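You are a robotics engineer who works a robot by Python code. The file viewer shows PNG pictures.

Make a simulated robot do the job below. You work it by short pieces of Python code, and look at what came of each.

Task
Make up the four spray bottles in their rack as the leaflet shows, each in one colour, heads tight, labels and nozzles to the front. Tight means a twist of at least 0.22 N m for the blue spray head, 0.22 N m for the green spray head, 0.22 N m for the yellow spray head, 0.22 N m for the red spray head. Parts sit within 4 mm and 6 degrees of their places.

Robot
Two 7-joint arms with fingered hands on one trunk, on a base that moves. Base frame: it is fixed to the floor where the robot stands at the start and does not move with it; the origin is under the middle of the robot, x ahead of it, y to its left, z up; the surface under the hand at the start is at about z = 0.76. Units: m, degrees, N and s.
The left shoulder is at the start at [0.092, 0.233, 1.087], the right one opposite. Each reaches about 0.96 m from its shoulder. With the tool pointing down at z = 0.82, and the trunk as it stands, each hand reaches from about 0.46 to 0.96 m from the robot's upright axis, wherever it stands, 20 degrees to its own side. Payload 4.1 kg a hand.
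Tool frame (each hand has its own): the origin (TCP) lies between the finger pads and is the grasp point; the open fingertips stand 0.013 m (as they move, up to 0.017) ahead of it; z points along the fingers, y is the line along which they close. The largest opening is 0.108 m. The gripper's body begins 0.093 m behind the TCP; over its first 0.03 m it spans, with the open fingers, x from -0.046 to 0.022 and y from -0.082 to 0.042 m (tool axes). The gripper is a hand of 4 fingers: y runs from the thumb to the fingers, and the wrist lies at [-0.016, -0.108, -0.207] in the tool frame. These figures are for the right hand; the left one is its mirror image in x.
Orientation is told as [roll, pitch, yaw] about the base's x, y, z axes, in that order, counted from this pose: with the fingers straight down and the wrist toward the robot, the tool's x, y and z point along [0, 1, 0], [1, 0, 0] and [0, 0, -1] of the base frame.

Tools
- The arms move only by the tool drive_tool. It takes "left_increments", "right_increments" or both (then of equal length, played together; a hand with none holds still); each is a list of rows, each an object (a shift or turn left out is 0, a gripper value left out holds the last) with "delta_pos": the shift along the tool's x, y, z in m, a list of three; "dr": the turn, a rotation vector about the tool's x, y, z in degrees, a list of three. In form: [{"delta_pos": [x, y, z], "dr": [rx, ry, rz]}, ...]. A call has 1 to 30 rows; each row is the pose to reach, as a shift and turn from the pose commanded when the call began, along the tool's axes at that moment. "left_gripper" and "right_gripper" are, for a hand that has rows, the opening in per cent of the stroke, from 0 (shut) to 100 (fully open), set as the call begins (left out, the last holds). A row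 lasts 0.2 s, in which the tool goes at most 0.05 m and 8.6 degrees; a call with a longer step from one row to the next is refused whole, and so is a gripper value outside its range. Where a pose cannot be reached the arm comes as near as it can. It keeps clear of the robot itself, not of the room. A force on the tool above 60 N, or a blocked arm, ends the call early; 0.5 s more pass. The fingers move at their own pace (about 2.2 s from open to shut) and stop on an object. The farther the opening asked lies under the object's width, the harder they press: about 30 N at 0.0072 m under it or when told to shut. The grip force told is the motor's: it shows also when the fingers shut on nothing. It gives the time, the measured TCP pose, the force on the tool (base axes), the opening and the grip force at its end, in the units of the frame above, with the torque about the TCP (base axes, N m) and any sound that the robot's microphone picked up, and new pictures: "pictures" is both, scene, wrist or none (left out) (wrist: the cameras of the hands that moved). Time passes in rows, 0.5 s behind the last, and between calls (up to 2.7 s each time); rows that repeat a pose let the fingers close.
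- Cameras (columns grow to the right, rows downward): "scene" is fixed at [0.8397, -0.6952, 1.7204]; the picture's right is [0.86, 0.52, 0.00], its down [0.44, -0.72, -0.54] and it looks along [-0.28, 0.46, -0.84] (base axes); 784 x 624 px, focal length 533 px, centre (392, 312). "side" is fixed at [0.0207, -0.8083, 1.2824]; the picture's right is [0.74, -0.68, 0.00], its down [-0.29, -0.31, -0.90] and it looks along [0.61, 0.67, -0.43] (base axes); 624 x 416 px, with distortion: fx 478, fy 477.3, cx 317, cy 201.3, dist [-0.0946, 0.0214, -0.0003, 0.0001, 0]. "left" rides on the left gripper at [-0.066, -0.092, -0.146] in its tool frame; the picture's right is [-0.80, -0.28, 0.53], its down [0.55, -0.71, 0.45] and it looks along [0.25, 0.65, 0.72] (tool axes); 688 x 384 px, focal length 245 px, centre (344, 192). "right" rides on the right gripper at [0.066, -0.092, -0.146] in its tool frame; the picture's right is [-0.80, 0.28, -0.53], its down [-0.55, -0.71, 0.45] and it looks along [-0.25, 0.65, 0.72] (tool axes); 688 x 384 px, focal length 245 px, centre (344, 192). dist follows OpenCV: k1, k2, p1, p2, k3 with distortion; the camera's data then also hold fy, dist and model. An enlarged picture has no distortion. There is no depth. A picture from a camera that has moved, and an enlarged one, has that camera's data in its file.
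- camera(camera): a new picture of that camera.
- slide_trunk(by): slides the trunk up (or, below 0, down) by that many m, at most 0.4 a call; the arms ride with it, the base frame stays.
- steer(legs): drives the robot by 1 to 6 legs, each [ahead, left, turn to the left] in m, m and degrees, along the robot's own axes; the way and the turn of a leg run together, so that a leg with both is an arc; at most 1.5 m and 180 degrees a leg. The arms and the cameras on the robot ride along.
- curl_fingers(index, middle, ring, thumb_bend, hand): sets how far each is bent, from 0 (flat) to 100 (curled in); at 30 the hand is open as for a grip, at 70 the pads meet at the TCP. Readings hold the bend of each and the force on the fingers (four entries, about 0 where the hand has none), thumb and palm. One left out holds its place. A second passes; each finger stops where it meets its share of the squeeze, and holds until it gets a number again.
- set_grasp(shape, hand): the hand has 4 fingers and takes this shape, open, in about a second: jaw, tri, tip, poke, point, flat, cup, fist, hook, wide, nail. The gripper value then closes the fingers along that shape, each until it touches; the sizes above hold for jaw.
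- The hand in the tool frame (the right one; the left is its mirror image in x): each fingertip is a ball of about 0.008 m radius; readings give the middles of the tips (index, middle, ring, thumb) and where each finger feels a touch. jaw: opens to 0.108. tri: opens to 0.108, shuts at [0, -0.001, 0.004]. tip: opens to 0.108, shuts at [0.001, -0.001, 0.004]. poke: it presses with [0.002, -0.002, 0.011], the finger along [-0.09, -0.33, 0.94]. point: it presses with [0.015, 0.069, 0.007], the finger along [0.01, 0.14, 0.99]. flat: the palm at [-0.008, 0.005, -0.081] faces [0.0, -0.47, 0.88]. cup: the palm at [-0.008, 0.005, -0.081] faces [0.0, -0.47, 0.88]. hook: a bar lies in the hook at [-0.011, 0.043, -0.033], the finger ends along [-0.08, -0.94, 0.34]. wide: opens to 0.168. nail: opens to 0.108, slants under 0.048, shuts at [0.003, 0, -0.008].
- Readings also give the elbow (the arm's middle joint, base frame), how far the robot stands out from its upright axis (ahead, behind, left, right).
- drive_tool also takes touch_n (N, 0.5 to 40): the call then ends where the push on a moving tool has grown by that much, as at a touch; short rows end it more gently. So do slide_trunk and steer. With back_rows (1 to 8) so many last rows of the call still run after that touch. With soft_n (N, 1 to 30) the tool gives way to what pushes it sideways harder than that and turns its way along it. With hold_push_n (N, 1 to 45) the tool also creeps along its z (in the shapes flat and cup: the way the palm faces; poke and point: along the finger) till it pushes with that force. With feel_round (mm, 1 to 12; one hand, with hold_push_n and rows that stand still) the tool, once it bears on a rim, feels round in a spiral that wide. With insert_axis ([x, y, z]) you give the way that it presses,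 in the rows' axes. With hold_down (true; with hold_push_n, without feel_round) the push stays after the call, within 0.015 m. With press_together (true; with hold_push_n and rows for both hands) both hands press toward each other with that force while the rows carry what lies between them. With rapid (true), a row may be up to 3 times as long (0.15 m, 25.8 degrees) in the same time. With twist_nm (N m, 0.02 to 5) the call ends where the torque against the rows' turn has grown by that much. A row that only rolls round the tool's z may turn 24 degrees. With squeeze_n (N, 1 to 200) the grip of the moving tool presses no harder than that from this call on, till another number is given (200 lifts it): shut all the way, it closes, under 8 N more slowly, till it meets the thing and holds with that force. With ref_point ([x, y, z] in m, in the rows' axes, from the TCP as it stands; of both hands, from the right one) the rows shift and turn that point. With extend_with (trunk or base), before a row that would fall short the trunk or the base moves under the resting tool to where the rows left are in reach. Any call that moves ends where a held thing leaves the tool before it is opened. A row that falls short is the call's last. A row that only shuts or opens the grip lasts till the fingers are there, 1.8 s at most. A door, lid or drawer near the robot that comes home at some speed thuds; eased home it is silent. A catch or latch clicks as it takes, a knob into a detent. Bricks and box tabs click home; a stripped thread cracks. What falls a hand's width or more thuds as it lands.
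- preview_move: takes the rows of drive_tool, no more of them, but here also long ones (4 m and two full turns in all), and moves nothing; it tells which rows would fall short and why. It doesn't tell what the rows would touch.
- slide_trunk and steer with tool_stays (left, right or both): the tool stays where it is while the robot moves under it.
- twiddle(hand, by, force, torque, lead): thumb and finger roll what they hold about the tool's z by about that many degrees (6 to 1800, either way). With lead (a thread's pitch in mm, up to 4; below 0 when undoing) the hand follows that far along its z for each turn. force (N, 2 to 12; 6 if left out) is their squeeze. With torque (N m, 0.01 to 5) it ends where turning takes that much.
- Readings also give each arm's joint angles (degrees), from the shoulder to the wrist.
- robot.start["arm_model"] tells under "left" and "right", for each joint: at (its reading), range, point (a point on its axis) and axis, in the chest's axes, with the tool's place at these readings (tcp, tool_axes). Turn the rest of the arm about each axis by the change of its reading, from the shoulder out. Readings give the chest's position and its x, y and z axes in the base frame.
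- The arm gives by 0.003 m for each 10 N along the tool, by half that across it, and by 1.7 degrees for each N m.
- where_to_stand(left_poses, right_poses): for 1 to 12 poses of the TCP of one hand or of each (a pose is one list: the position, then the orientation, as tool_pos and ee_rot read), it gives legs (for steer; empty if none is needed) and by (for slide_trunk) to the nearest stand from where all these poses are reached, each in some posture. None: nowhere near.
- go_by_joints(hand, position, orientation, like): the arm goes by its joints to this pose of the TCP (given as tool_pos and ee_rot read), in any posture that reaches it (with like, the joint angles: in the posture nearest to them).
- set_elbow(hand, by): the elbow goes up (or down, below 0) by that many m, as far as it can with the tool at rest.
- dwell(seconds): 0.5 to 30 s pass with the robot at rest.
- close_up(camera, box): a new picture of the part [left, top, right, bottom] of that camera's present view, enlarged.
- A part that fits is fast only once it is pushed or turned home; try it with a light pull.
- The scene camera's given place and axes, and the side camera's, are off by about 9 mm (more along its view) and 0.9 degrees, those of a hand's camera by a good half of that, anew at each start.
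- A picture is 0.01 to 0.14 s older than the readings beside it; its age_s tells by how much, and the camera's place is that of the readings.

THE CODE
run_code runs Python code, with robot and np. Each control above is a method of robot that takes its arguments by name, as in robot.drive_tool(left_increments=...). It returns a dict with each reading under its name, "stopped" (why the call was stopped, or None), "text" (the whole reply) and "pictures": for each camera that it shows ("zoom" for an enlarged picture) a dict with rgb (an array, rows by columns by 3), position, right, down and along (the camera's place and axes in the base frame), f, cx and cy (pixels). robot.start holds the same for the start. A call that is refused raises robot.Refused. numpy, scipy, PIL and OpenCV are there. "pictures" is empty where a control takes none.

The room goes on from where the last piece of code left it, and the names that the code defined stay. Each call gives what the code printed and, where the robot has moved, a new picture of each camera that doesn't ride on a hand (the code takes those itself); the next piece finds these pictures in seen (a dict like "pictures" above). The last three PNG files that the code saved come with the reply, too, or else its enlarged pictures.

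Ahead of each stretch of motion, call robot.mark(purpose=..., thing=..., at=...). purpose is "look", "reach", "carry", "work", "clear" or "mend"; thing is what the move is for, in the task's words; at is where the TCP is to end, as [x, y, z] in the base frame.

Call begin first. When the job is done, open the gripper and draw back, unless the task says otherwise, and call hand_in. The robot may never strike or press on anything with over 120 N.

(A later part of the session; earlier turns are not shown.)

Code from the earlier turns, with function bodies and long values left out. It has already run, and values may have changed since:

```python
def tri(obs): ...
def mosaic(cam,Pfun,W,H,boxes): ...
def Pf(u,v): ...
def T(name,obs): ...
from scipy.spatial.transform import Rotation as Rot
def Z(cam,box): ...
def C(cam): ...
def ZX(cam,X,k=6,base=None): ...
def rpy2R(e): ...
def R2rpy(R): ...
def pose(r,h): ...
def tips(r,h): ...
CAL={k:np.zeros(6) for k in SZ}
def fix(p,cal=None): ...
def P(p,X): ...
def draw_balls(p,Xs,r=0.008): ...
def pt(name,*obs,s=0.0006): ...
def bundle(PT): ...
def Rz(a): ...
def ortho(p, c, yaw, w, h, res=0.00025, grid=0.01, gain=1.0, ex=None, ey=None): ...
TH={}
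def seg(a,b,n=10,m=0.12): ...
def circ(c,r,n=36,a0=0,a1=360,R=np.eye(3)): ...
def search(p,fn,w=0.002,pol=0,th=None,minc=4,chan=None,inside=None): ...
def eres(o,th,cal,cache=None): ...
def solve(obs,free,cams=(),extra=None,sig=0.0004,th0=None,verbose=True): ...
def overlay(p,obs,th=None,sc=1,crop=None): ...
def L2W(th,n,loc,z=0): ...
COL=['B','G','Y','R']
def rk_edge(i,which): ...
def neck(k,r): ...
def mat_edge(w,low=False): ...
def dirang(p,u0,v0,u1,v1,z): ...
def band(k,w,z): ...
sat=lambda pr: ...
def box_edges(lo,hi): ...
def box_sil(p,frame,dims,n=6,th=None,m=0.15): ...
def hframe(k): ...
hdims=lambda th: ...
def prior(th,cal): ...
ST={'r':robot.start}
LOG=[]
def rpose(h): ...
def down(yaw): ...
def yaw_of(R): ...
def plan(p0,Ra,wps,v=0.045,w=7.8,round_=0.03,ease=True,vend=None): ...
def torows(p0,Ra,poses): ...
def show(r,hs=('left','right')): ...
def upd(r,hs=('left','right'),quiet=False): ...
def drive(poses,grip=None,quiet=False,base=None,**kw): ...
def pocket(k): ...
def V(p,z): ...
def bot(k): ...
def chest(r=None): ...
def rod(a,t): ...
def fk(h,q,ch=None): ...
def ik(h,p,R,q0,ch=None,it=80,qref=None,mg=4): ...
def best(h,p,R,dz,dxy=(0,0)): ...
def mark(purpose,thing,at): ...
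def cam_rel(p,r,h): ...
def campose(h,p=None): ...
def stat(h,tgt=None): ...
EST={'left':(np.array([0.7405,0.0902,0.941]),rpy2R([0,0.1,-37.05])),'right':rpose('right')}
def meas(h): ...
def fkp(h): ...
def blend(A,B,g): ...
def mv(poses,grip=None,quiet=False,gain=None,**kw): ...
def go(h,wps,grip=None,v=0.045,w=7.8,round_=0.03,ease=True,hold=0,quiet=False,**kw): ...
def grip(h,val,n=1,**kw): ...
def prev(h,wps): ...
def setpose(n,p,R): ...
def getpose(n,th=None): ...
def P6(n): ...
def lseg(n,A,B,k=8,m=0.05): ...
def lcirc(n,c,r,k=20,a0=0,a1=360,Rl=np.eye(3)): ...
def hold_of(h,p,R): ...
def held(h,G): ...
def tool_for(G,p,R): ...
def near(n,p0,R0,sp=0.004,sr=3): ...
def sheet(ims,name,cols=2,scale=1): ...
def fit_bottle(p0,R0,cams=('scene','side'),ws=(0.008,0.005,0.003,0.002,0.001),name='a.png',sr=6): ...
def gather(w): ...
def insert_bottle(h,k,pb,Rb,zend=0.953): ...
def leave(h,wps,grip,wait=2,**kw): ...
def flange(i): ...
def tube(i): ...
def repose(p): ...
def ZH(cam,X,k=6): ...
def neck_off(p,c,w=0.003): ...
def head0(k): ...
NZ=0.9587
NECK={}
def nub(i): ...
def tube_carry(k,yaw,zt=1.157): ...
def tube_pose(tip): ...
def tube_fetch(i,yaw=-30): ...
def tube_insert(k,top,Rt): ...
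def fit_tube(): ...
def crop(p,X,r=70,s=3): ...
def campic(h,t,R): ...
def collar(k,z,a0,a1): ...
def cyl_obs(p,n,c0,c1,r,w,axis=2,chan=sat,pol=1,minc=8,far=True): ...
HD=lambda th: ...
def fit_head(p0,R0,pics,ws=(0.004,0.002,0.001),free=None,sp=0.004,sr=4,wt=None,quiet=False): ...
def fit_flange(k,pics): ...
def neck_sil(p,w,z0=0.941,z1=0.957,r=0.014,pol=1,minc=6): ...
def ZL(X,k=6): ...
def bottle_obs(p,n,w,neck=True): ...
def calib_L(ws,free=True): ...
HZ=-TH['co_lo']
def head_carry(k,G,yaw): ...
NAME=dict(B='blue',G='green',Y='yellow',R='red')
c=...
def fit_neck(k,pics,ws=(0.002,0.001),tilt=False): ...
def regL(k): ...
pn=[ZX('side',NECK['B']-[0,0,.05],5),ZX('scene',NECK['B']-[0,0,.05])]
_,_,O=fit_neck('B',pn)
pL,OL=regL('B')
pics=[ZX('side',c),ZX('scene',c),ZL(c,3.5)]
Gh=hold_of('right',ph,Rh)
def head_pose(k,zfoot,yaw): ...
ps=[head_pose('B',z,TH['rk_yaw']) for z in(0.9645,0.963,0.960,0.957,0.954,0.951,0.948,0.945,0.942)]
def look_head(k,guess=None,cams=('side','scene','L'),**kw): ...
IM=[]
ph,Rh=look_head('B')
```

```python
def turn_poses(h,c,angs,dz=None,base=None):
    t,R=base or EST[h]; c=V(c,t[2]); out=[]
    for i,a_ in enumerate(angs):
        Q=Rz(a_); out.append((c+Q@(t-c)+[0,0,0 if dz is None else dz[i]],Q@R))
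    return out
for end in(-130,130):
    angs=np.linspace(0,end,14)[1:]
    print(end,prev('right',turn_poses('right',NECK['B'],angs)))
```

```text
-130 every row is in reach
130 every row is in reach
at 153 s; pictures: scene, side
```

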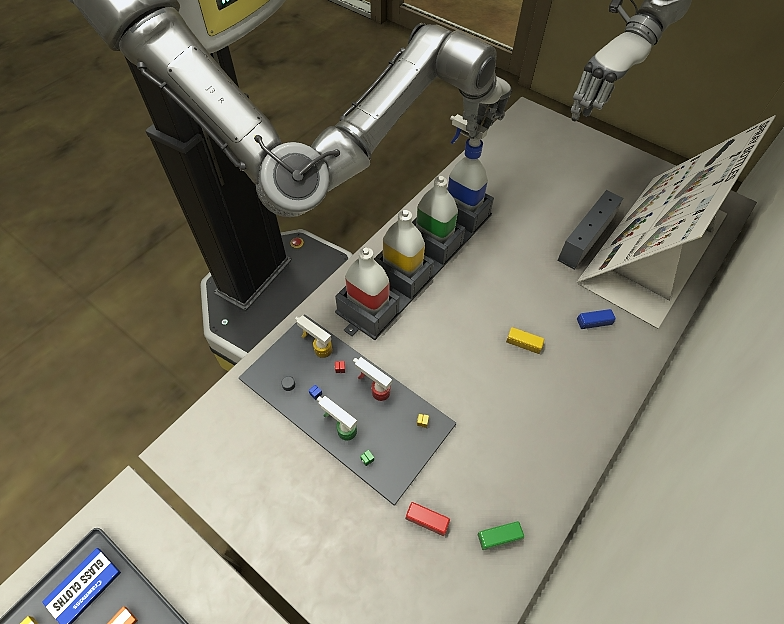

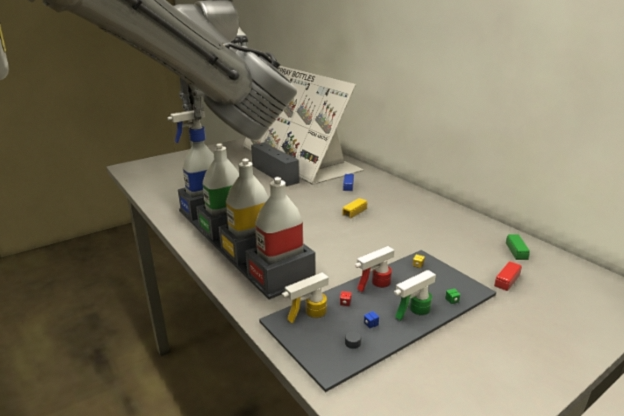

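```python
def ramp(total,step):
    n=1
    while True:
        k=np.arange(n); prof=np.minimum(1,np.minimum((k+1)/2.0,(n-k)/2.0))
        if prof.sum()*step>=abs(total): break
        n+=1
    return np.cumsum(prof)/prof.sum()*total
Gh=hold_of('right',ph,Rh)
mark('work','blue spray head',EST['right'][0]-[0,0,0.005])
r=mv({'right':turn_poses('right',NECK['B'],ramp(-100,8.2))},hold_push_n=4,twist_nm=0.2)
print(r['right_elbow'])
IM=[]; ph,Rh=look_head('B'); sheet(IM,'a.png',cols=3,scale=1.3)
```

```text
right pos [0.5286 0.161  1.0125] rot [2.0, -1.0, -18.8] F [0.2, 0.3, 3.1] T [0.0, 0.02, 0.04] w 0.0117 gf 20.2 ff [9.8, 8.8, 0.0, 0.0, 19.1, 0.0]
t 156.1 stopped: None ["right joints allow a turn about the tool's z of: [0.0, -280.0]"]
  est [0.5291 0.1604 1.0128] [  1.89  -1.07 -18.77] meas-tgt [-0.7 -1.1 -1.2] fk-est [-2.8  1.6  1.9] q [37.2, -12.2, -58.3, 88.6, -13.4, -110.4, 82.6]
[0.2889, -0.1088, 1.0787]
n 106 median |e| mm 0.208 p90 0.596
head top [0.5279 0.1602 1.0176] rpy [  -0.29    0.36 -106.7 ] collar foot [0.5277 0.1607 0.9501] vs guess [ 0.8 -1.6  0.7]
at 156 s; pictures: scene, side, a.png
```

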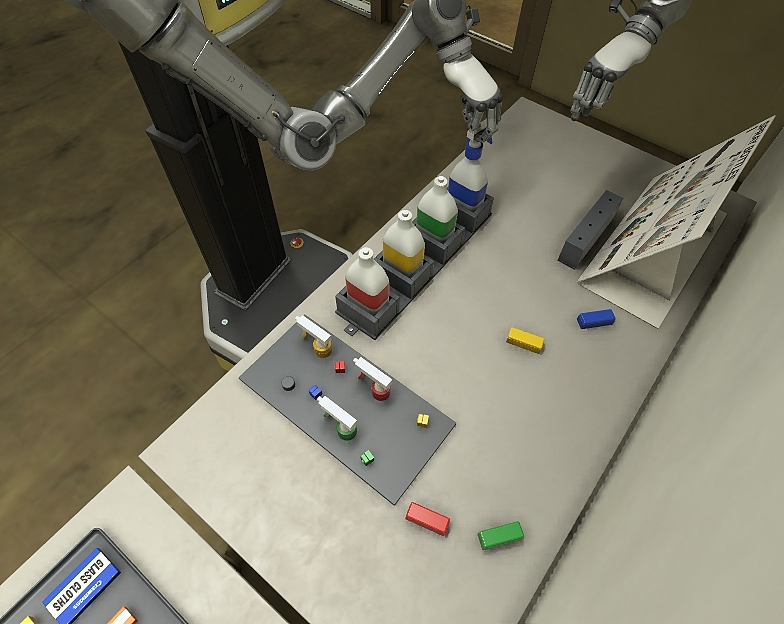

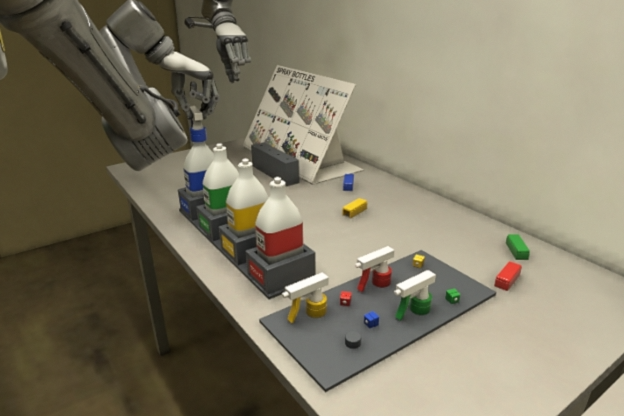

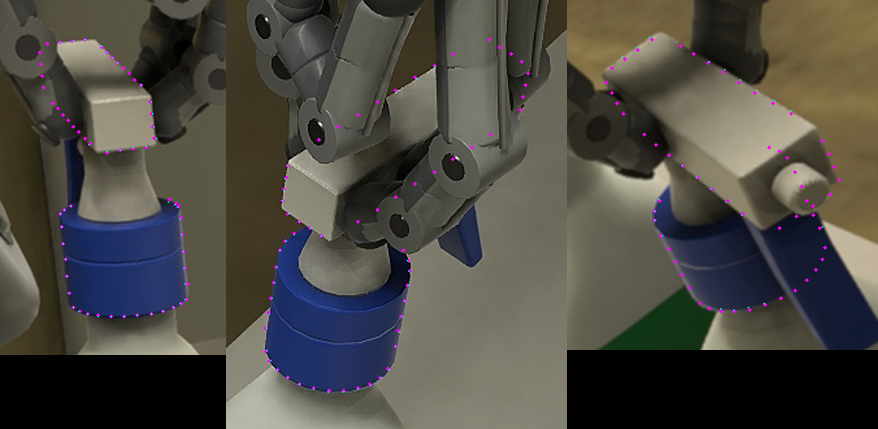

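```python
def wrap(a,lo): return (a-lo)%360+lo
def regrip(k,ph,hyaw,op=28):
    """open, lift, swing back half a turn, come down on the bar and shut. hyaw: the head's yaw"""
    t,R=EST['right']; y0=wrap(yaw_of(R),-100); y1=y0+180+((hyaw+90-y0+90)%180-90)
    c=V(NECK[k]*0.5+ph*0.5,ph[2]-0.0055); zc=ph[2]+0.019
    grip('right',op,quiet=True)
    ps=[(V(t,t[2]+0.012),R),(V(c,zc),down(y0))]
    ps+=[(V(c,zc),down(y0+a_)) for a_ in ramp(y1-y0,22)]
    ps+=[(V(c,z),down(y1)) for z in(zc-0.008,c[2]+0.005,c[2])]
    mv({'right':ps},gain=0.3,quiet=True)
    return y1
y1=regrip('B',ph,TH['o_yaw'])
print(y1,ST['r']['t'],ST['r']['right_joint angles'],ST['r']['right_elbow'],EST['right'][0],meas('right')[0],ST['r']['stopped'])
IM=[]; ph,Rh=look_head('B',(V(NECK['B'],ph[2]),Rz(TH['o_yaw']))); IM.append(C('right')); sheet(IM,'a.png',cols=4,scale=1.0)
```

```text
163.29976068378625 161.1 [74.8, 2.6, -66.4, 62.6, 105.7, -91.6, -92.2] [0.4447, -0.1412, 1.2714] [0.5273 0.1617 1.0117] [0.5271 0.1627 1.0109] None
n 117 median |e| mm 0.197 p90 0.679
head top [0.527  0.163  1.0173] rpy [   0.22   -0.31 -106.74] collar foot [0.5271 0.1626 0.9499] vs guess [ 0.2  0.9 -0.3]
at 161 s; pictures: scene, side, a.png
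```

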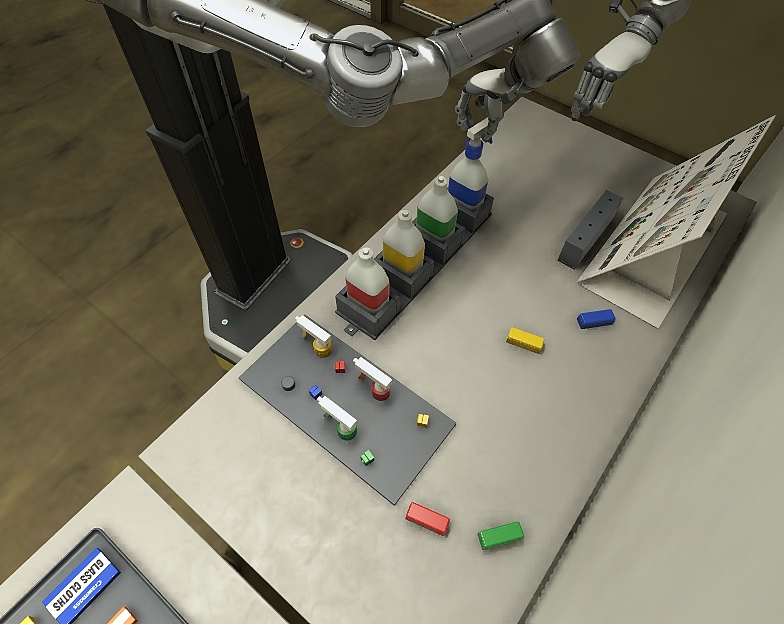

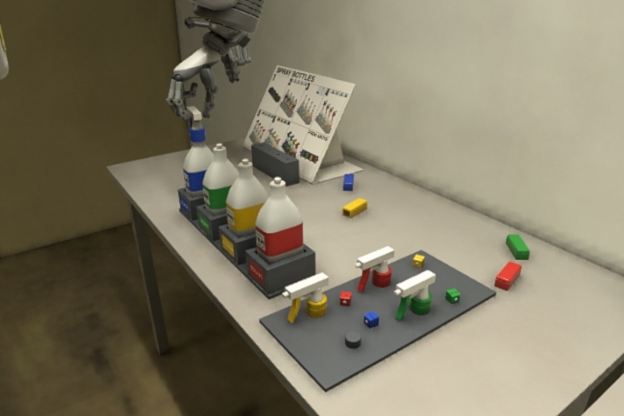

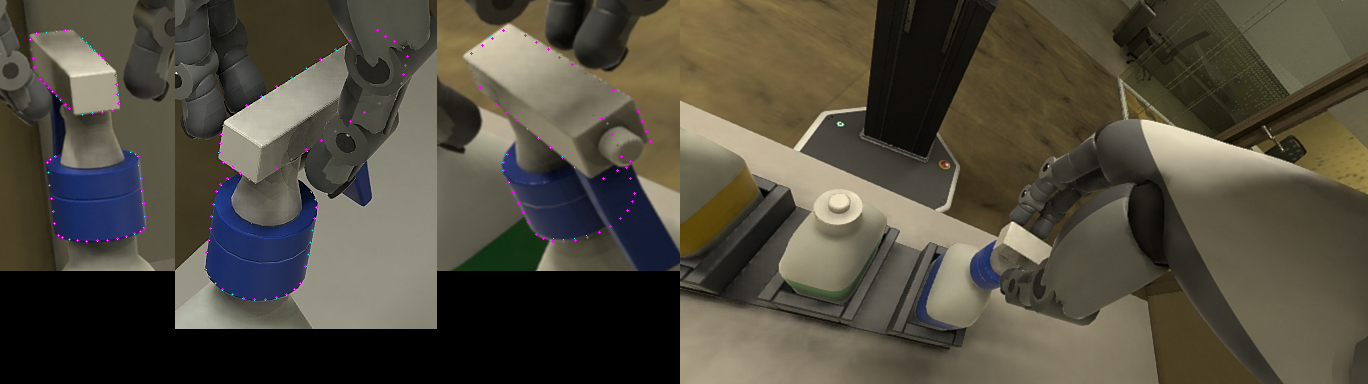

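```python
def stroke(k,ph,Rh,ang,step=14,twist=0.2,push=4,close=True,quiet=False):
    global Gh
    if close: grip('right',0,n=2,squeeze_n=20,quiet=True)
    Gh=hold_of('right',ph,Rh)
    r=mv({'right':turn_poses('right',NECK[k],ramp(ang,step))},hold_push_n=push,twist_nm=twist,quiet=quiet)
    return r
r=stroke('B',ph,Rh,-180,12); print(r['right_fingertips'],r['right_elbow'])
IM=[]; ph,Rh=look_head('B'); sheet(IM,'a.png',cols=4,scale=1.0)
```

```text
right pos [0.5279 0.1618 1.0082] rot [0.2, 0.1, -16.4] F [0.3, 1.9, 3.7] T [0.08, -0.04, 0.02] w 0.0121 gf 19.6 ff [10.0, 9.6, 0.0, 0.0, 19.1, 0.0]
t 166.5 stopped: None ["right joints allow a turn about the tool's z of: [0.0, -270.0]"]
  est [0.528  0.1627 1.0089] [  0.19   0.1  -16.38] meas-tgt [ 1.6 -0.5 -3.7] fk-est [-2.1  0.8  2.4] q [43.9, -7.1, -64.3, 90.7, -1.0, -112.0, 89.8]
[[0.01, 0.0129, 0.0037], [-0.0085, 0.0134, 0.0037], [-0.0273, -0.0059, -0.0709], [-0.0005, -0.0149, 0.0033]] [0.329, -0.1311, 1.1042]
n 81 median |e| mm 0.262 p90 0.657
head top [0.5247 0.1579 1.0163] rpy [-0.85 -1.05 76.52] collar foot [0.5259 0.1589 0.9489] vs guess [-3.6 -3.4  1.8]
at 166 s; pictures: scene, side, a.png
```

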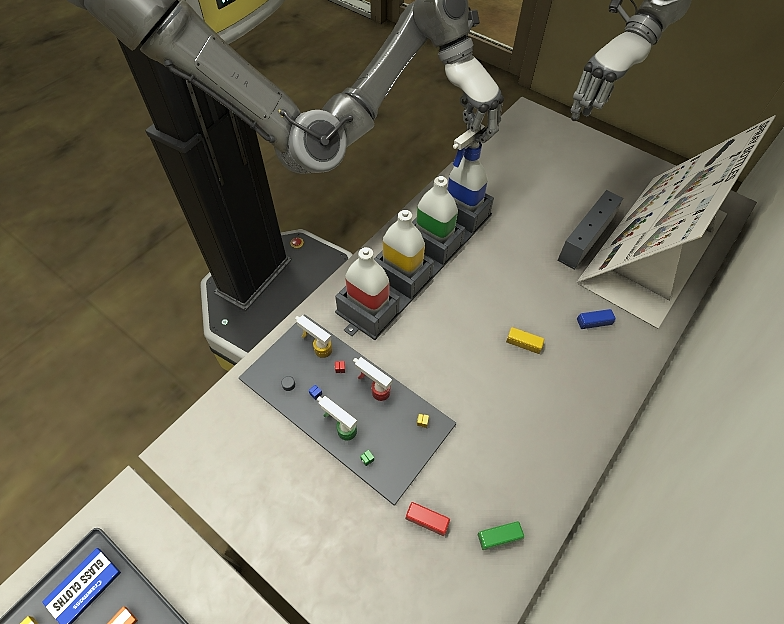

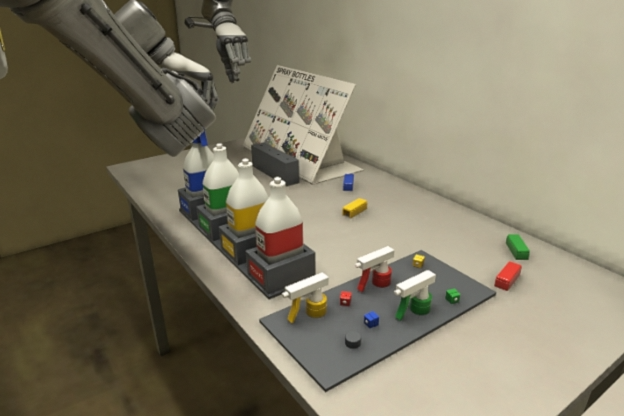

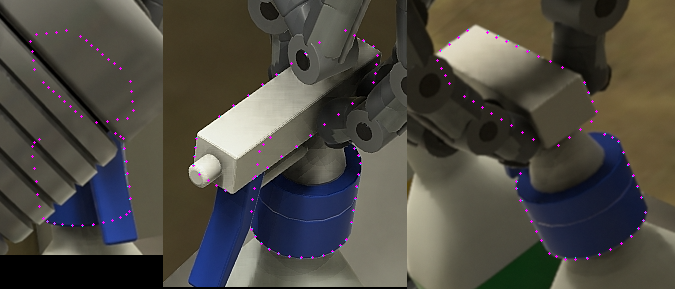

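```python
def bias(p): return np.array([-0.0012,-0.0016,0])*np.clip((p[1]+0.42)/0.47,0,1)
def meas(h):
    a,Ra=rpose(h); b,Rb=campose(h); m=(a+b)/2
    return m+(bias(m) if h=='right' else 0),Rot.from_matrix(np.array([Ra,Rb])).mean().as_matrix()
EST['right']=(EST['right'][0]+bias(EST['right'][0]),EST['right'][1])
def regrip(k,ph,hyaw,op=28):
    t,R=EST['right']; y0=wrap(yaw_of(R),-100); y1=y0+180+((hyaw+90-y0+90)%180-90)
    c=V(NECK[k],ph[2]-0.0055)+down(y1)@[0,0.0008,0]; zc=ph[2]+0.019
    grip('right',op,quiet=True)
    ps=[(V(t,t[2]+0.012),R),(V(c,zc),down(y0))]
    ps+=[(V(c,zc),down(y0+a_)) for a_ in ramp(y1-y0,22)]
    ps+=[(V(c,z),down(y1)) for z in(zc-0.008,c[2]+0.005,c[2])]
    mv({'right':ps},gain=0.3,quiet=True)
    return y1
hy=TH['o_yaw']; y1=regrip('B',ph,hy)
IM=[]; ph,Rh=look_head('B',(V(NECK['B'],ph[2]),Rz(hy))); hy=TH['o_yaw']
print(y1,EST['right'][0])
togo=wrap(hy-TH['rk_yaw'],0); print('to the front',togo)
grip('right',0,n=2,squeeze_n=20,quiet=True); Gh=hold_of('right',ph,Rh)
angs=list(np.linspace(0,-(togo-28),6)[1:])+list(-np.arange(togo-22,togo+12.1,4.25))
r=mv({'right':turn_poses('right',NECK['B'],angs)},hold_push_n=4,twist_nm=0.2)
ph,Rh=look_head('B'); sheet(IM,'a.png',cols=6,scale=1.0)
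```

```text
n 126 median |e| mm 0.263 p90 0.727
head top [0.5266 0.1629 1.0157] rpy [-0.42  0.17 76.48] collar foot [0.527  0.1626 0.9483] vs guess [-0.2  0.7 -0.6]
166.52084060614575 [0.5259 0.1624 1.0099]
to the front 83.72582686283364
right pos [0.5264 0.1638 1.0082] rot [0.3, 0.0, 70.9] F [0.3, 1.1, 4.1] T [0.02, 0.03, 0.03] w 0.0113 gf 19.2 ff [9.6, 9.5, 0.0, 0.0, 18.3, 0.1]
t 176.9 stopped: None ["right joints allow a turn about the tool's z of: [90.0, -180.0]"]
  est [0.5262 0.163  1.0081] [ 0.29 -0.04 70.92] meas-tgt [-1. -1. -2.] fk-est [-1.1  3.   0.3] q [63.7, 21.4, -78.5, 104.4, 47.7, -53.8, 29.4]
n 104 median |e| mm 0.259 p90 0.741
head top [0.5275 0.1597 1.0151] rpy [  0.68   0.21 -18.41] collar foot [0.5275 0.1605 0.9476] vs guess [ 0.9 -2.5  1.1]
at 177 s; pictures: scene, side, a.png
```

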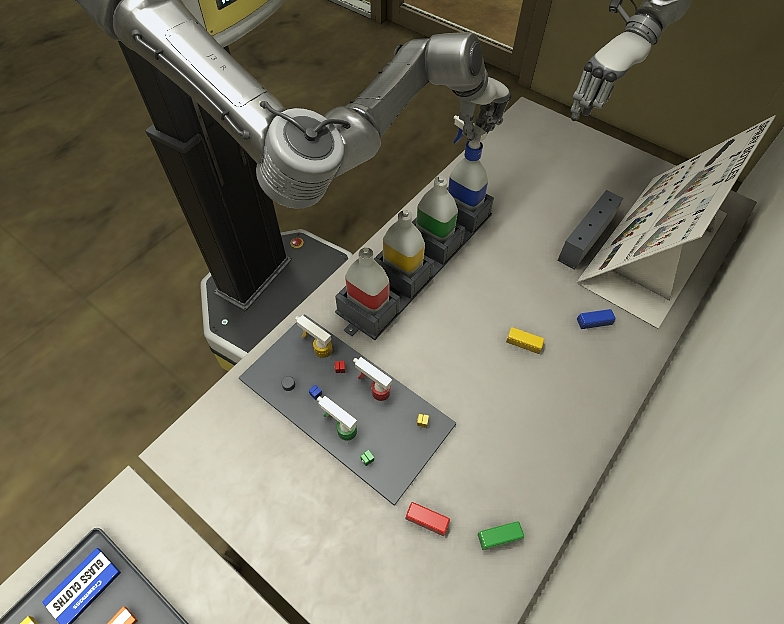

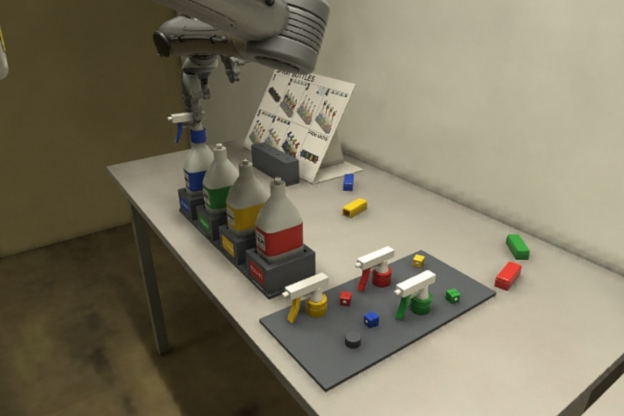

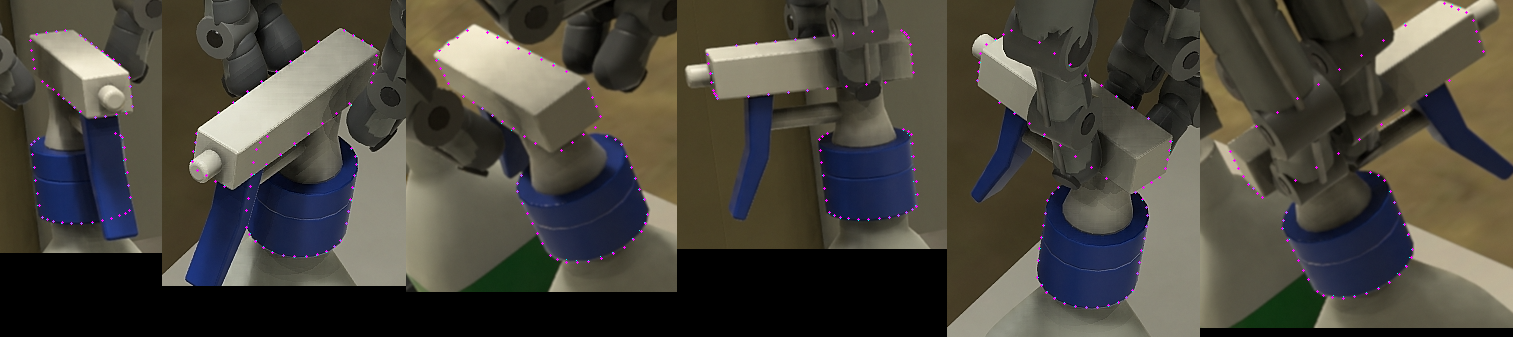

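```python
IM=[]
r=stroke('B',ph,Rh,-86,12,close=False)
ph,Rh=look_head('B'); hy=TH['o_yaw']
if not r['stopped']:
    y1=regrip('B',ph,hy)
    ph,Rh=look_head('B',(V(NECK['B'],ph[2]),Rz(hy))); hy=TH['o_yaw']
    r=stroke('B',ph,Rh,-180,12)
    ph,Rh=look_head('B'); hy=TH['o_yaw']
sheet(IM,'a.png',cols=6,scale=0.8)
```

```text
right pos [0.5291 0.1639 1.006 ] rot [0.1, -0.3, -15.5] F [0.8, -0.3, 5.5] T [0.02, 0.02, 0.02] w 0.0113 gf 20.2 ff [10.2, 10.1, 0.0, 0.1, 19.8, 0.0]
t 179.2 stopped: None ["right joints allow a turn about the tool's z of: [10.0, -270.0]"]
  est [0.5279 0.162  1.0068] [  0.06  -0.3  -15.42] meas-tgt [ 0.5 -0.7 -1.8] fk-est [-1.5  2.9  1. ] q [49.8, -3.2, -70.0, 92.3, 8.2, -111.3, 97.3]
n 82 median |e| mm 0.232 p90 0.576
head top [0.5267 0.1613 1.0143] rpy [  -0.17    0.69 -104.6 ] collar foot [0.5267 0.1621 0.9468] vs guess [2.2 0.7 0.6]
n 121 median |e| mm 0.248 p90 0.811
head top [0.5267 0.1626 1.0141] rpy [   0.18   -0.34 -104.12] collar foot [0.5268 0.1622 0.9466] vs guess [-0.1  0.5 -0.2]
right pos [0.5287 0.1636 1.0034] rot [0.3, -0.3, -14.5] F [0.7, 0.2, 4.1] T [-0.02, 0.02, 0.02] w 0.0109 gf 20.3 ff [9.4, 11.7, 0.0, 0.0, 20.3, 0.0]
t 189.7 stopped: None ["right joints allow a turn about the tool's z of: [10.0, -270.0]"]
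  est [0.5269 0.1608 1.0047] [  0.22  -0.28 -14.48] meas-tgt [-0.1 -0.9 -4.5] fk-est [-1.   2.6  0.6] q [52.4, -1.1, -72.8, 93.8, 12.3, -110.2, 100.8]
n 98 median |e| mm 0.228 p90 0.593
head top [0.5257 0.1627 1.0126] rpy [-0.96  0.26 77.63] collar foot [0.5268 0.1622 0.9451] vs guess [-0.5  2.3  1.9]
at 190 s; pictures: scene, side, a.png
```

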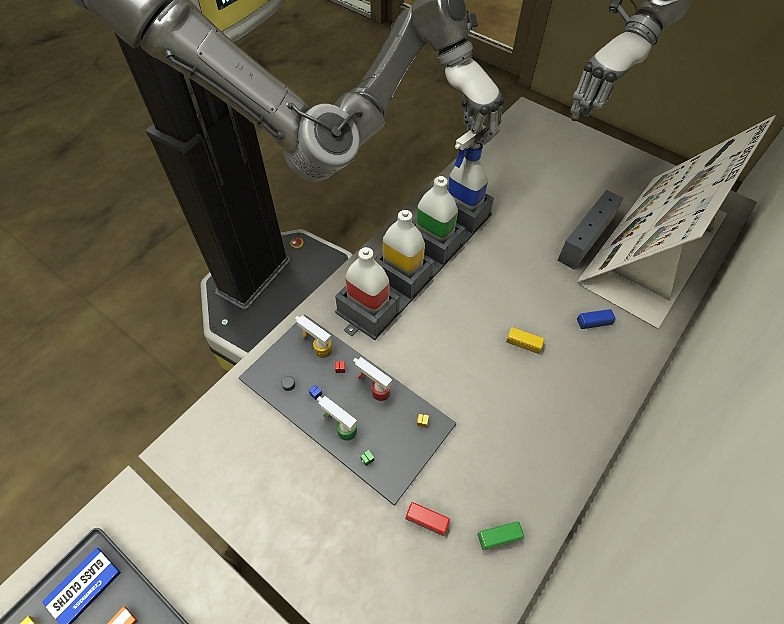

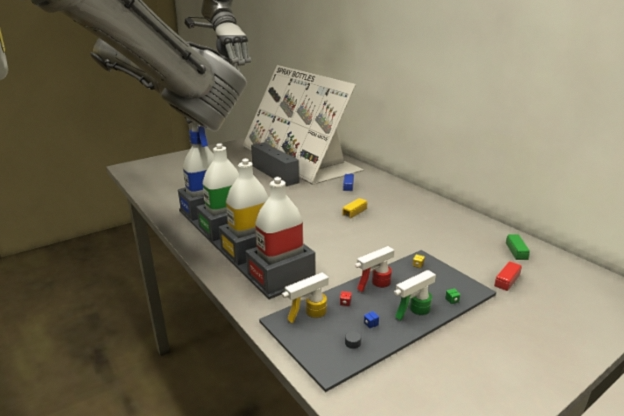

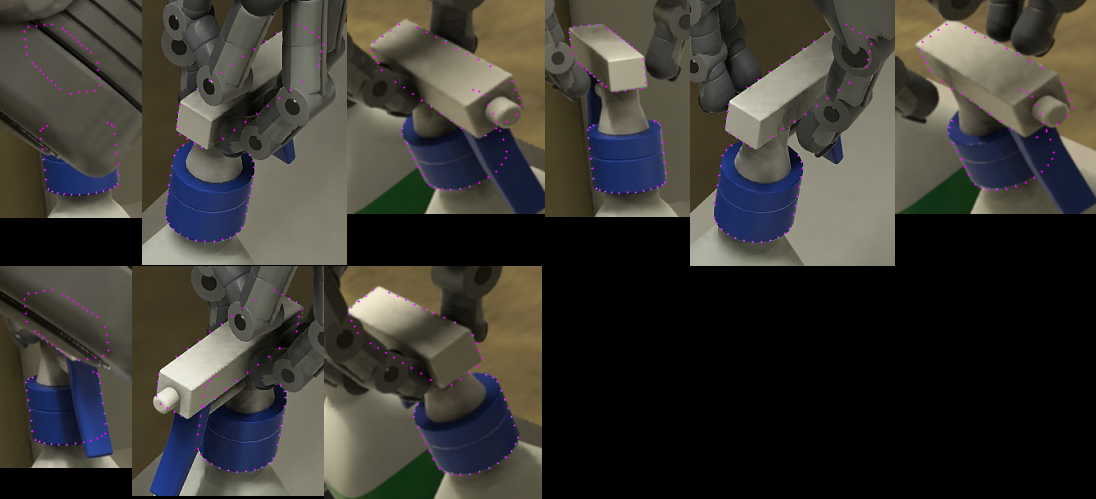

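```python
IM=[]
y1=regrip('B',ph,hy)
ph,Rh=look_head('B',(V(NECK['B'],ph[2]),Rz(hy))); hy=TH['o_yaw']
togo=wrap(hy-TH['rk_yaw'],0); print('to the front',togo)
grip('right',0,n=2,squeeze_n=30); Gh=hold_of('right',ph,Rh)
angs=list(np.linspace(0,-(togo-36),6)[1:])+list(-np.arange(togo-30,togo+12.1,3.0))
r=mv({'right':turn_poses('right',NECK['B'],angs)},hold_push_n=4,twist_nm=0.15)
print(r['right_fingertips'])
ph,Rh=look_head('B'); sheet(IM,'a.png',cols=6,scale=1.0)
```

```text
n 126 median |e| mm 0.258 p90 0.618
head top [0.5264 0.1622 1.0126] rpy [-0.68  0.06 77.62] collar foot [0.5272 0.162  0.9452] vs guess [-0.4  0.1  0. ]
to the front 84.86834946353486
right pos [0.5281 0.1666 1.0036] rot [0.3, -0.3, 167.5] F [0.4, 0.3, 0.2] T [-0.01, 0.06, 0.0] w 0.0143 gf 29.9 ff [11.6, 10.1, 0.1, 0.0, 21.5, 0.0]
t 196.7 stopped: None ["right joints allow a turn about the tool's z of: [240.0, -80.0]"]
  est [0.5263 0.1631 1.0062] [  0.07  -0.08 167.6 ] meas-tgt [ 0.8  1.5 -2.2] fk-est [ 1.   2.8 -0.6] q [79.9, 1.2, -74.6, 57.4, 114.2, -88.8, -99.3]
right pos [0.529  0.1649 1.0032] rot [0.3, -0.2, 71.2] F [0.0, 1.5, 2.5] T [-0.01, 0.06, 0.2] w 0.0122 gf 29.5 ff [15.2, 14.1, 0.0, 0.1, 28.5, 0.0]
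t 201.2 stopped: None ["right joints allow a turn about the tool's z of: [150.0, -180.0]"]
  est [0.5275 0.1638 1.0044] [ 0.29 -0.12 71.16] meas-tgt [ 0.4  0.8 -3.2] fk-est [-0.1  3.5  1.5] q [66.0, 21.9, -81.7, 103.7, 47.8, -50.6, 31.5]
[[0.0065, 0.012, 0.0036], [-0.0159, 0.0109, 0.0029], [-0.0281, -0.004, -0.0711], [0.0, -0.0153, 0.0032]]
n 116 median |e| mm 0.254 p90 0.738
head top [0.526  0.1623 1.0117] rpy [  0.09  -0.26 -21.27] collar foot [0.5263 0.1622 0.9443] vs guess [-0.7 -1.5  0.9]
at 201 s; pictures: scene, side, a.png
```

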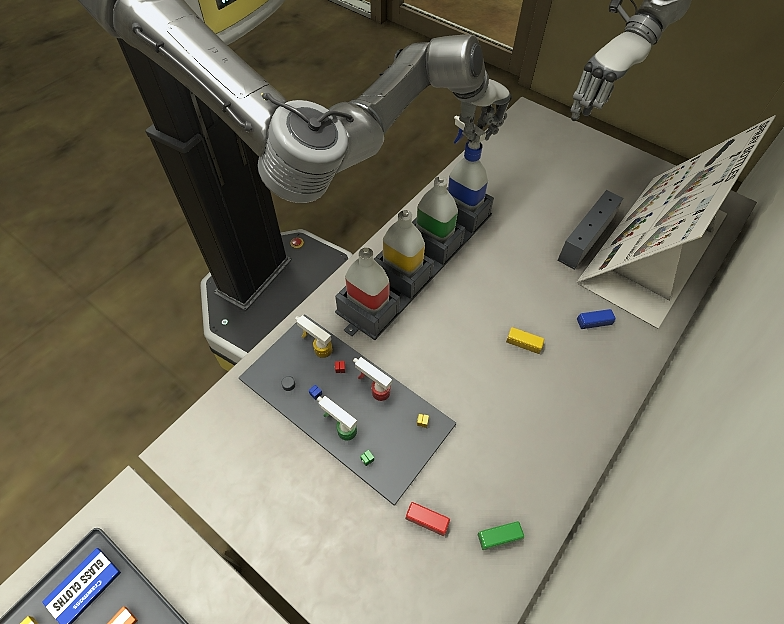

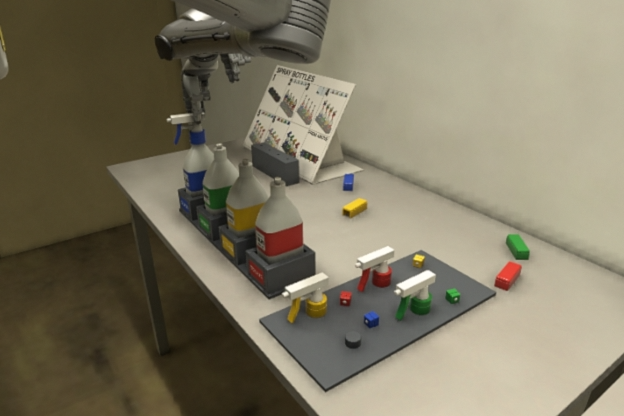

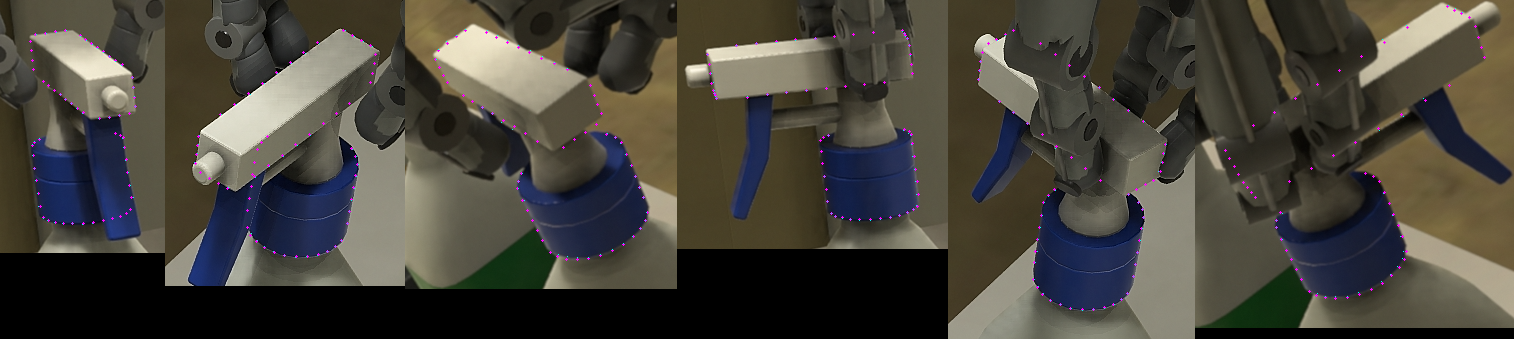

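```python
def look_bottle(k,cams=('side','scene','L'),ws=(0.004,0.002,0.001)):
    c=NECK[k]-[0,0,.07]
    pn=[ZL(c,3.5 if k in'BG' else 5) if cam=='L' else ZX(cam,c,5 if cam=='side' else 6) for cam in cams]
    p,R,O=fit_neck(k,pn,ws,tilt=True); IM.extend([overlay(q,O,crop=20) for q in pn]); return p,R
IM=[]; look_bottle('B'); print(ST['r']['text'][900:1500]); sheet(IM,'a.png',cols=3)
```

```text
neck [0.5285 0.1618 0.9589] [ 1.7 -0.4  0.2] [ 0.34  0.91 -9.14]
81, -0.004, -0.0711], [0.0, -0.0153, 0.0032]]
right_touch: [[0.0085, 0.0078, 0.0046], [-0.0167, 0.0072, 0.0035], -, [0.0, -0.0108, 0.003]]
right_joint angles: [66.0, 21.9, -81.7, 103.7, 47.8, -50.6, 31.5]
right_elbow: [0.4438, -0.2798, 1.2413]
right joints allow a turn about the tool's z of: [150.0, -180.0]
trunk travel left (down, up): [-0.878, 0.062]
robot x, y, heading: [0.0014, 0.0022, -0.1]
stands out: [0.803, 0.289, 0.49, 0.337]
chest position: [0.0072, 0.0031, 1.3726]
chest axes: [[1.0, 0.0001, -0.0047], [-0.0001, 1.0, -0.0014], [0.0047, 0.0014, 1.0]]
at 201 s; pictures: a.png
```

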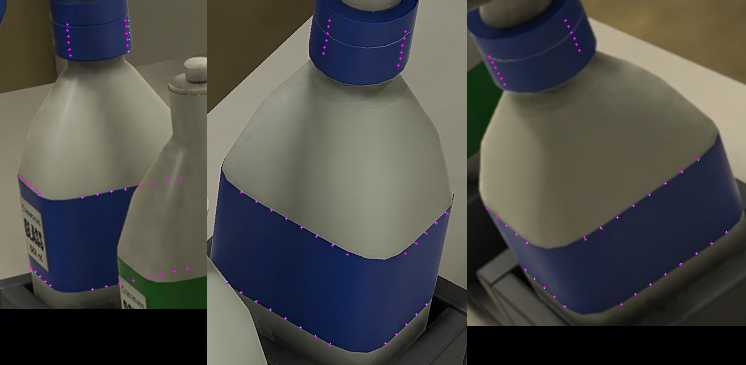

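```python
def fit_body(k,pics,ws=(0.003,0.002,0.001),top=None):
    n='s'+k; p0,R0_=getpose(n)
    def ex(th,cal):
        r=near(n,V(top if top is not None else NECK[k],NZ),Rz(TH[n+'_yaw']),0.0007,2)(th,cal); return r
    for w in ws:
        O=[]
        for p in pics: O+=bottle_obs(p,n,w,neck=False)
        solve([o for o in O if len(o['idx'])],P6(n),extra=ex,verbose=False)
    p,R=getpose(n); print('bottle',p,Rot.from_matrix(R).as_euler('xyz',degrees=True).round(2)); return p,R,O
def look_bottle(k,cams=('side','scene','L'),top=None):
    c=NECK[k]-[0,0,.07]
    pn=[ZL(c,3.5 if k in'BG' else 5) if cam=='L' else ZX(cam,c,5 if cam=='side' else 6) for cam in cams]
    p,R,O=fit_body(k,pn,top=top); IM.extend([overlay(q,O,crop=20) for q in pn]); return p,R
def torque(n=2,h='right'):
    v=[upd(robot.dwell(seconds=0.5),quiet=True)[h+'_torque'][2] for _ in range(n)]; print('Tz',v,'F',ST['r'].get(h+'_mean force'),ST['r'][h+'_wrist_force']); return np.mean(v)
def state(k,guess=None):
    global ph,Rh,hy,by
    ph,Rh=look_head(k,guess,quiet=True); hy=TH['o_yaw']; look_bottle(k,top=ph+Rh@[0,0,-0.053]); by=TH['s'+k+'_yaw']
    print('head yaw %.1f bottle yaw %.1f rel %.1f foot z %.4f hand yaw %.1f'%(hy,by,hy-by,(ph+Rh@[0,0,-HZ])[2],yaw_of(EST['right'][1])),ph)
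IM=[]; state('B',(ph,Rh)); torque(2); Gh=hold_of('right',ph,Rh)
r=mv({'right':turn_poses('right',NECK['B'],[-2,-4])},gain=0); IM=[]; state('B'); torque(1)
sheet(IM,'a.png',cols=6)
```

```text
bottle [0.5263 0.1627 0.9589] [-0.05 -0.37 -9.3 ]
head yaw -21.4 bottle yaw -9.3 rel -12.1 foot z 0.9445 hand yaw 71.2 [0.5259 0.1621 1.0119]
Tz [-0.12, 0.06] F [1.94, 0.11, 3.97] [1.7, 0.1, 4.4]
right pos [0.5307 0.1654 1.0021] rot [0.2, -0.3, 66.7] F [0.8, 1.2, 3.2] T [0.03, 0.02, 0.11] w 0.011 gf 29.9 ff [13.7, 14.0, 0.0, 0.1, 27.1, 0.1]
t 203.1 stopped: None ["right joints allow a turn about the tool's z of: [90.0, -180.0]"]
  est [0.5276 0.1638 1.0044] [ 0.29 -0.12 67.16] meas-tgt [ 1.9  0.  -2.1] fk-est [-0.   4.   1.8] q [64.4, 21.4, -80.9, 104.4, 43.4, -53.2, 36.7]
bottle [0.526  0.1631 0.9589] [-0.16 -0.44 -9.26]
head yaw -19.1 bottle yaw -9.3 rel -9.8 foot z 0.9444 hand yaw 67.2 [0.5259 0.1626 1.0118]
Tz [0.12] F [0.69, 0.27, 2.99] [0.4, 1.1, 3.6]
at 204 s; pictures: scene, side, a.png
```

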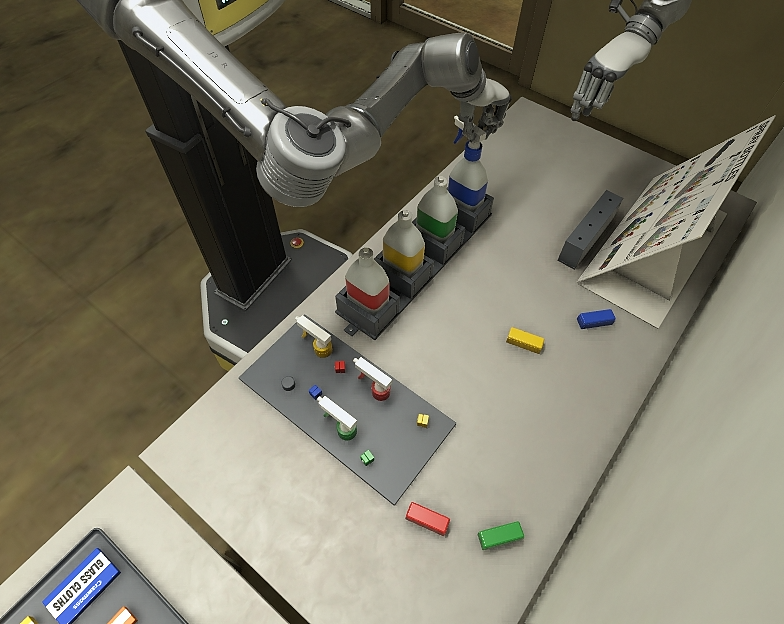

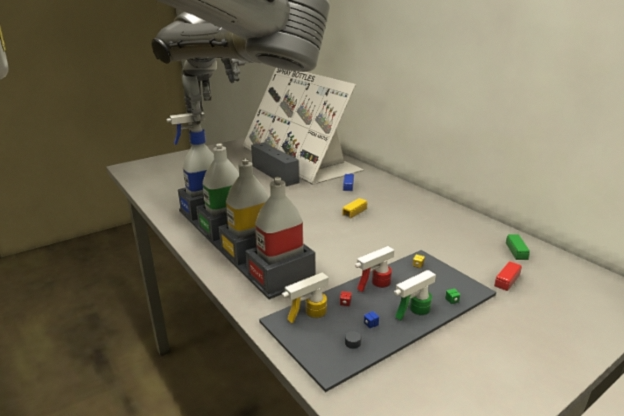

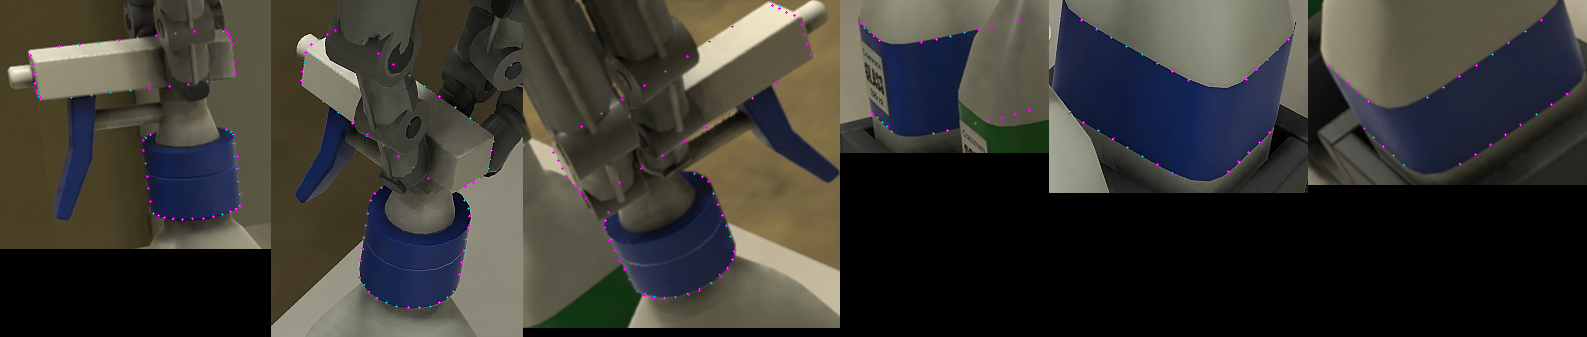

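```python
for r in LOG[-7:]:
    print(r['t'],r['right_tool_pos'],r['right_ee_rot'],r['right_torque'],r['right_wrist_force'],r['right_gripper_force'],r['right_finger forces'],[r['right_fingertips'][i] for i in(0,1,3)],r.get('right_touch'))
c=ph+[0,0,-0.01]
sheet([ZH('right',c,4),crop(ZX('scene',c),c,130,1.5),crop(ZL(c,4),c,130,1.5)],'a.png',cols=3)
```

```text
195.2 [0.5279, 0.1669, 1.0037] [0.3, -0.3, 167.6] [0.0, 0.01, 0.01] [0.3, 0.1, -0.7] 0.1 [0.0, 0.0, 0.1, 0.0, 0.0, 0.1] [[0.0102, 0.0219, 0.0025], [-0.0106, 0.0226, 0.0041], [-0.0004, -0.0241, 0.0034]] None
196.7 [0.5281, 0.1666, 1.0036] [0.3, -0.3, 167.5] [-0.01, 0.06, 0.0] [0.4, 0.3, 0.2] 29.9 [11.6, 10.1, 0.1, 0.0, 21.5, 0.0] [[0.0087, 0.0123, 0.0043], [-0.0096, 0.0125, 0.0034], [0.0, -0.0153, 0.0032]] [[0.0086, 0.0084, 0.0036], [-0.0105, 0.0086, 0.0041], None, [0.0001, -0.0102, 0.0027]]
201.2 [0.529, 0.1649, 1.0032] [0.3, -0.2, 71.2] [-0.01, 0.06, 0.2] [0.0, 1.5, 2.5] 29.5 [15.2, 14.1, 0.0, 0.1, 28.5, 0.0] [[0.0065, 0.012, 0.0036], [-0.0159, 0.0109, 0.0029], [0.0, -0.0153, 0.0032]] [[0.0085, 0.0078, 0.0046], [-0.0167, 0.0072, 0.0035], None, [0.0, -0.0108, 0.003]]
201.7 [0.5308, 0.1651, 1.0022] [0.2, -0.2, 70.8] [0.02, -0.04, -0.12] [1.5, 0.3, 4.1] 30.4 [14.2, 15.3, 0.0, 0.0, 28.7, 0.0] [[0.0111, 0.0104, 0.0039], [-0.0102, 0.0133, 0.0044], [0.0, -0.0153, 0.0032]] [[0.0114, 0.0063, 0.0041], [-0.0096, 0.0076, 0.0039], None, [0.0008, -0.0108, 0.0031]]
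202.2 [0.5305, 0.1653, 1.0022] [0.0, -0.1, 71.0] [0.0, -0.03, 0.06] [1.7, 0.1, 4.4] 30.3 [14.1, 14.9, 0.0, 0.1, 28.5, 0.0] [[0.0111, 0.0104, 0.0039], [-0.0112, 0.0133, 0.0045], [0.0, -0.0153, 0.0032]] [[0.0112, 0.0059, 0.0039], [-0.0108, 0.0074, 0.0046], None, [-0.0001, -0.011, 0.0031]]
203.1 [0.5307, 0.1654, 1.0021] [0.2, -0.3, 66.7] [0.03, 0.02, 0.11] [0.8, 1.2, 3.2] 29.9 [13.7, 14.0, 0.0, 0.1, 27.1, 0.1] [[0.0102, 0.0108, 0.0043], [-0.0112, 0.0133, 0.0045], [0.0, -0.0153, 0.0032]] [[0.0092, 0.0059, 0.0039], [-0.0112, 0.0081, 0.0034], None, [0.0, -0.0102, 0.0029]]
203.7 [0.5304, 0.1656, 1.002] [0.4, -0.3, 66.9] [0.02, 0.04, 0.12] [0.4, 1.1, 3.6] 29.8 [14.3, 12.9, 0.1, 0.0, 26.6, 0.1] [[0.0072, 0.0108, 0.0041], [-0.0104, 0.0125, 0.004], [0.0, -0.0153, 0.0032]] [[0.0074, 0.0072, 0.0035], [-0.011, 0.0078, 0.0043], None, [0.0003, -0.011, 0.0035]]
at 204 s; pictures: a.png
```

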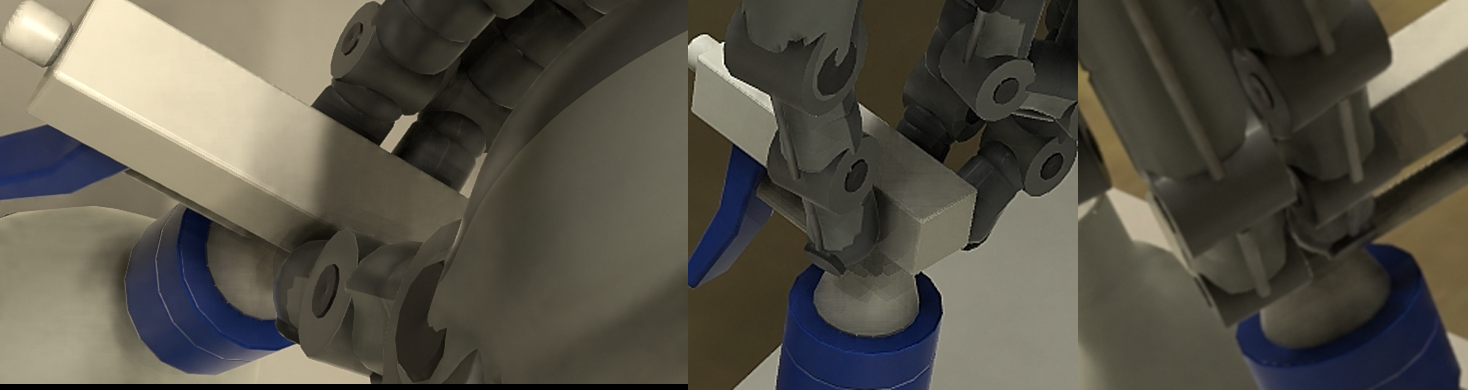

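```python
def tips_show():
    r=ST['r']; print('  tips',[r['right_fingertips'][i] for i in(0,1,3)],'ff',r['right_finger forces'],'T',r['right_torque'],'F',r['right_wrist_force'])
Gh=hold_of('right',ph,Rh)
ps=turn_poses('right',NECK['B'],[0,-2,-4,-6,-6])
r=mv({'right':ps},{'right':0},gain=0,squeeze_n=20,twist_nm=0.25); tips_show()
IM=[]; state('B',(ph,Rz(hy-2)))
sheet(IM,'a.png',cols=6)
```

```text
right pos [0.5309 0.1656 1.0021] rot [0.3, -0.4, 61.2] F [1.9, 0.6, 3.8] T [-0.03, -0.02, 0.14] w 0.0122 gf 20.6 ff [8.4, 10.6, 0.0, 0.1, 18.2, 0.0]
t 205.2 stopped: None ["right joints allow a turn about the tool's z of: [140.0, -190.0]"]
  est [0.5278 0.1637 1.0044] [ 0.29 -0.12 61.16] meas-tgt [ 1.4 -0.7 -2. ] fk-est [-0.2  3.2  0.9] q [62.7, 20.6, -80.1, 105.0, 38.9, -57.0, 42.7]
  tips [[0.0096, 0.0116, 0.0043], [-0.0084, 0.0127, 0.0044], [0.0003, -0.0168, 0.0032]] ff [8.4, 10.6, 0.0, 0.1, 18.2, 0.0] T [-0.03, -0.02, 0.14] F [1.9, 0.6, 3.8]
bottle [0.5257 0.1629 0.959 ] [-0.07 -0.53 -9.29]
head yaw -22.0 bottle yaw -9.3 rel -12.7 foot z 0.9445 hand yaw 61.2 [0.5253 0.1628 1.0119]
at 205 s; pictures: scene, side, a.png
```

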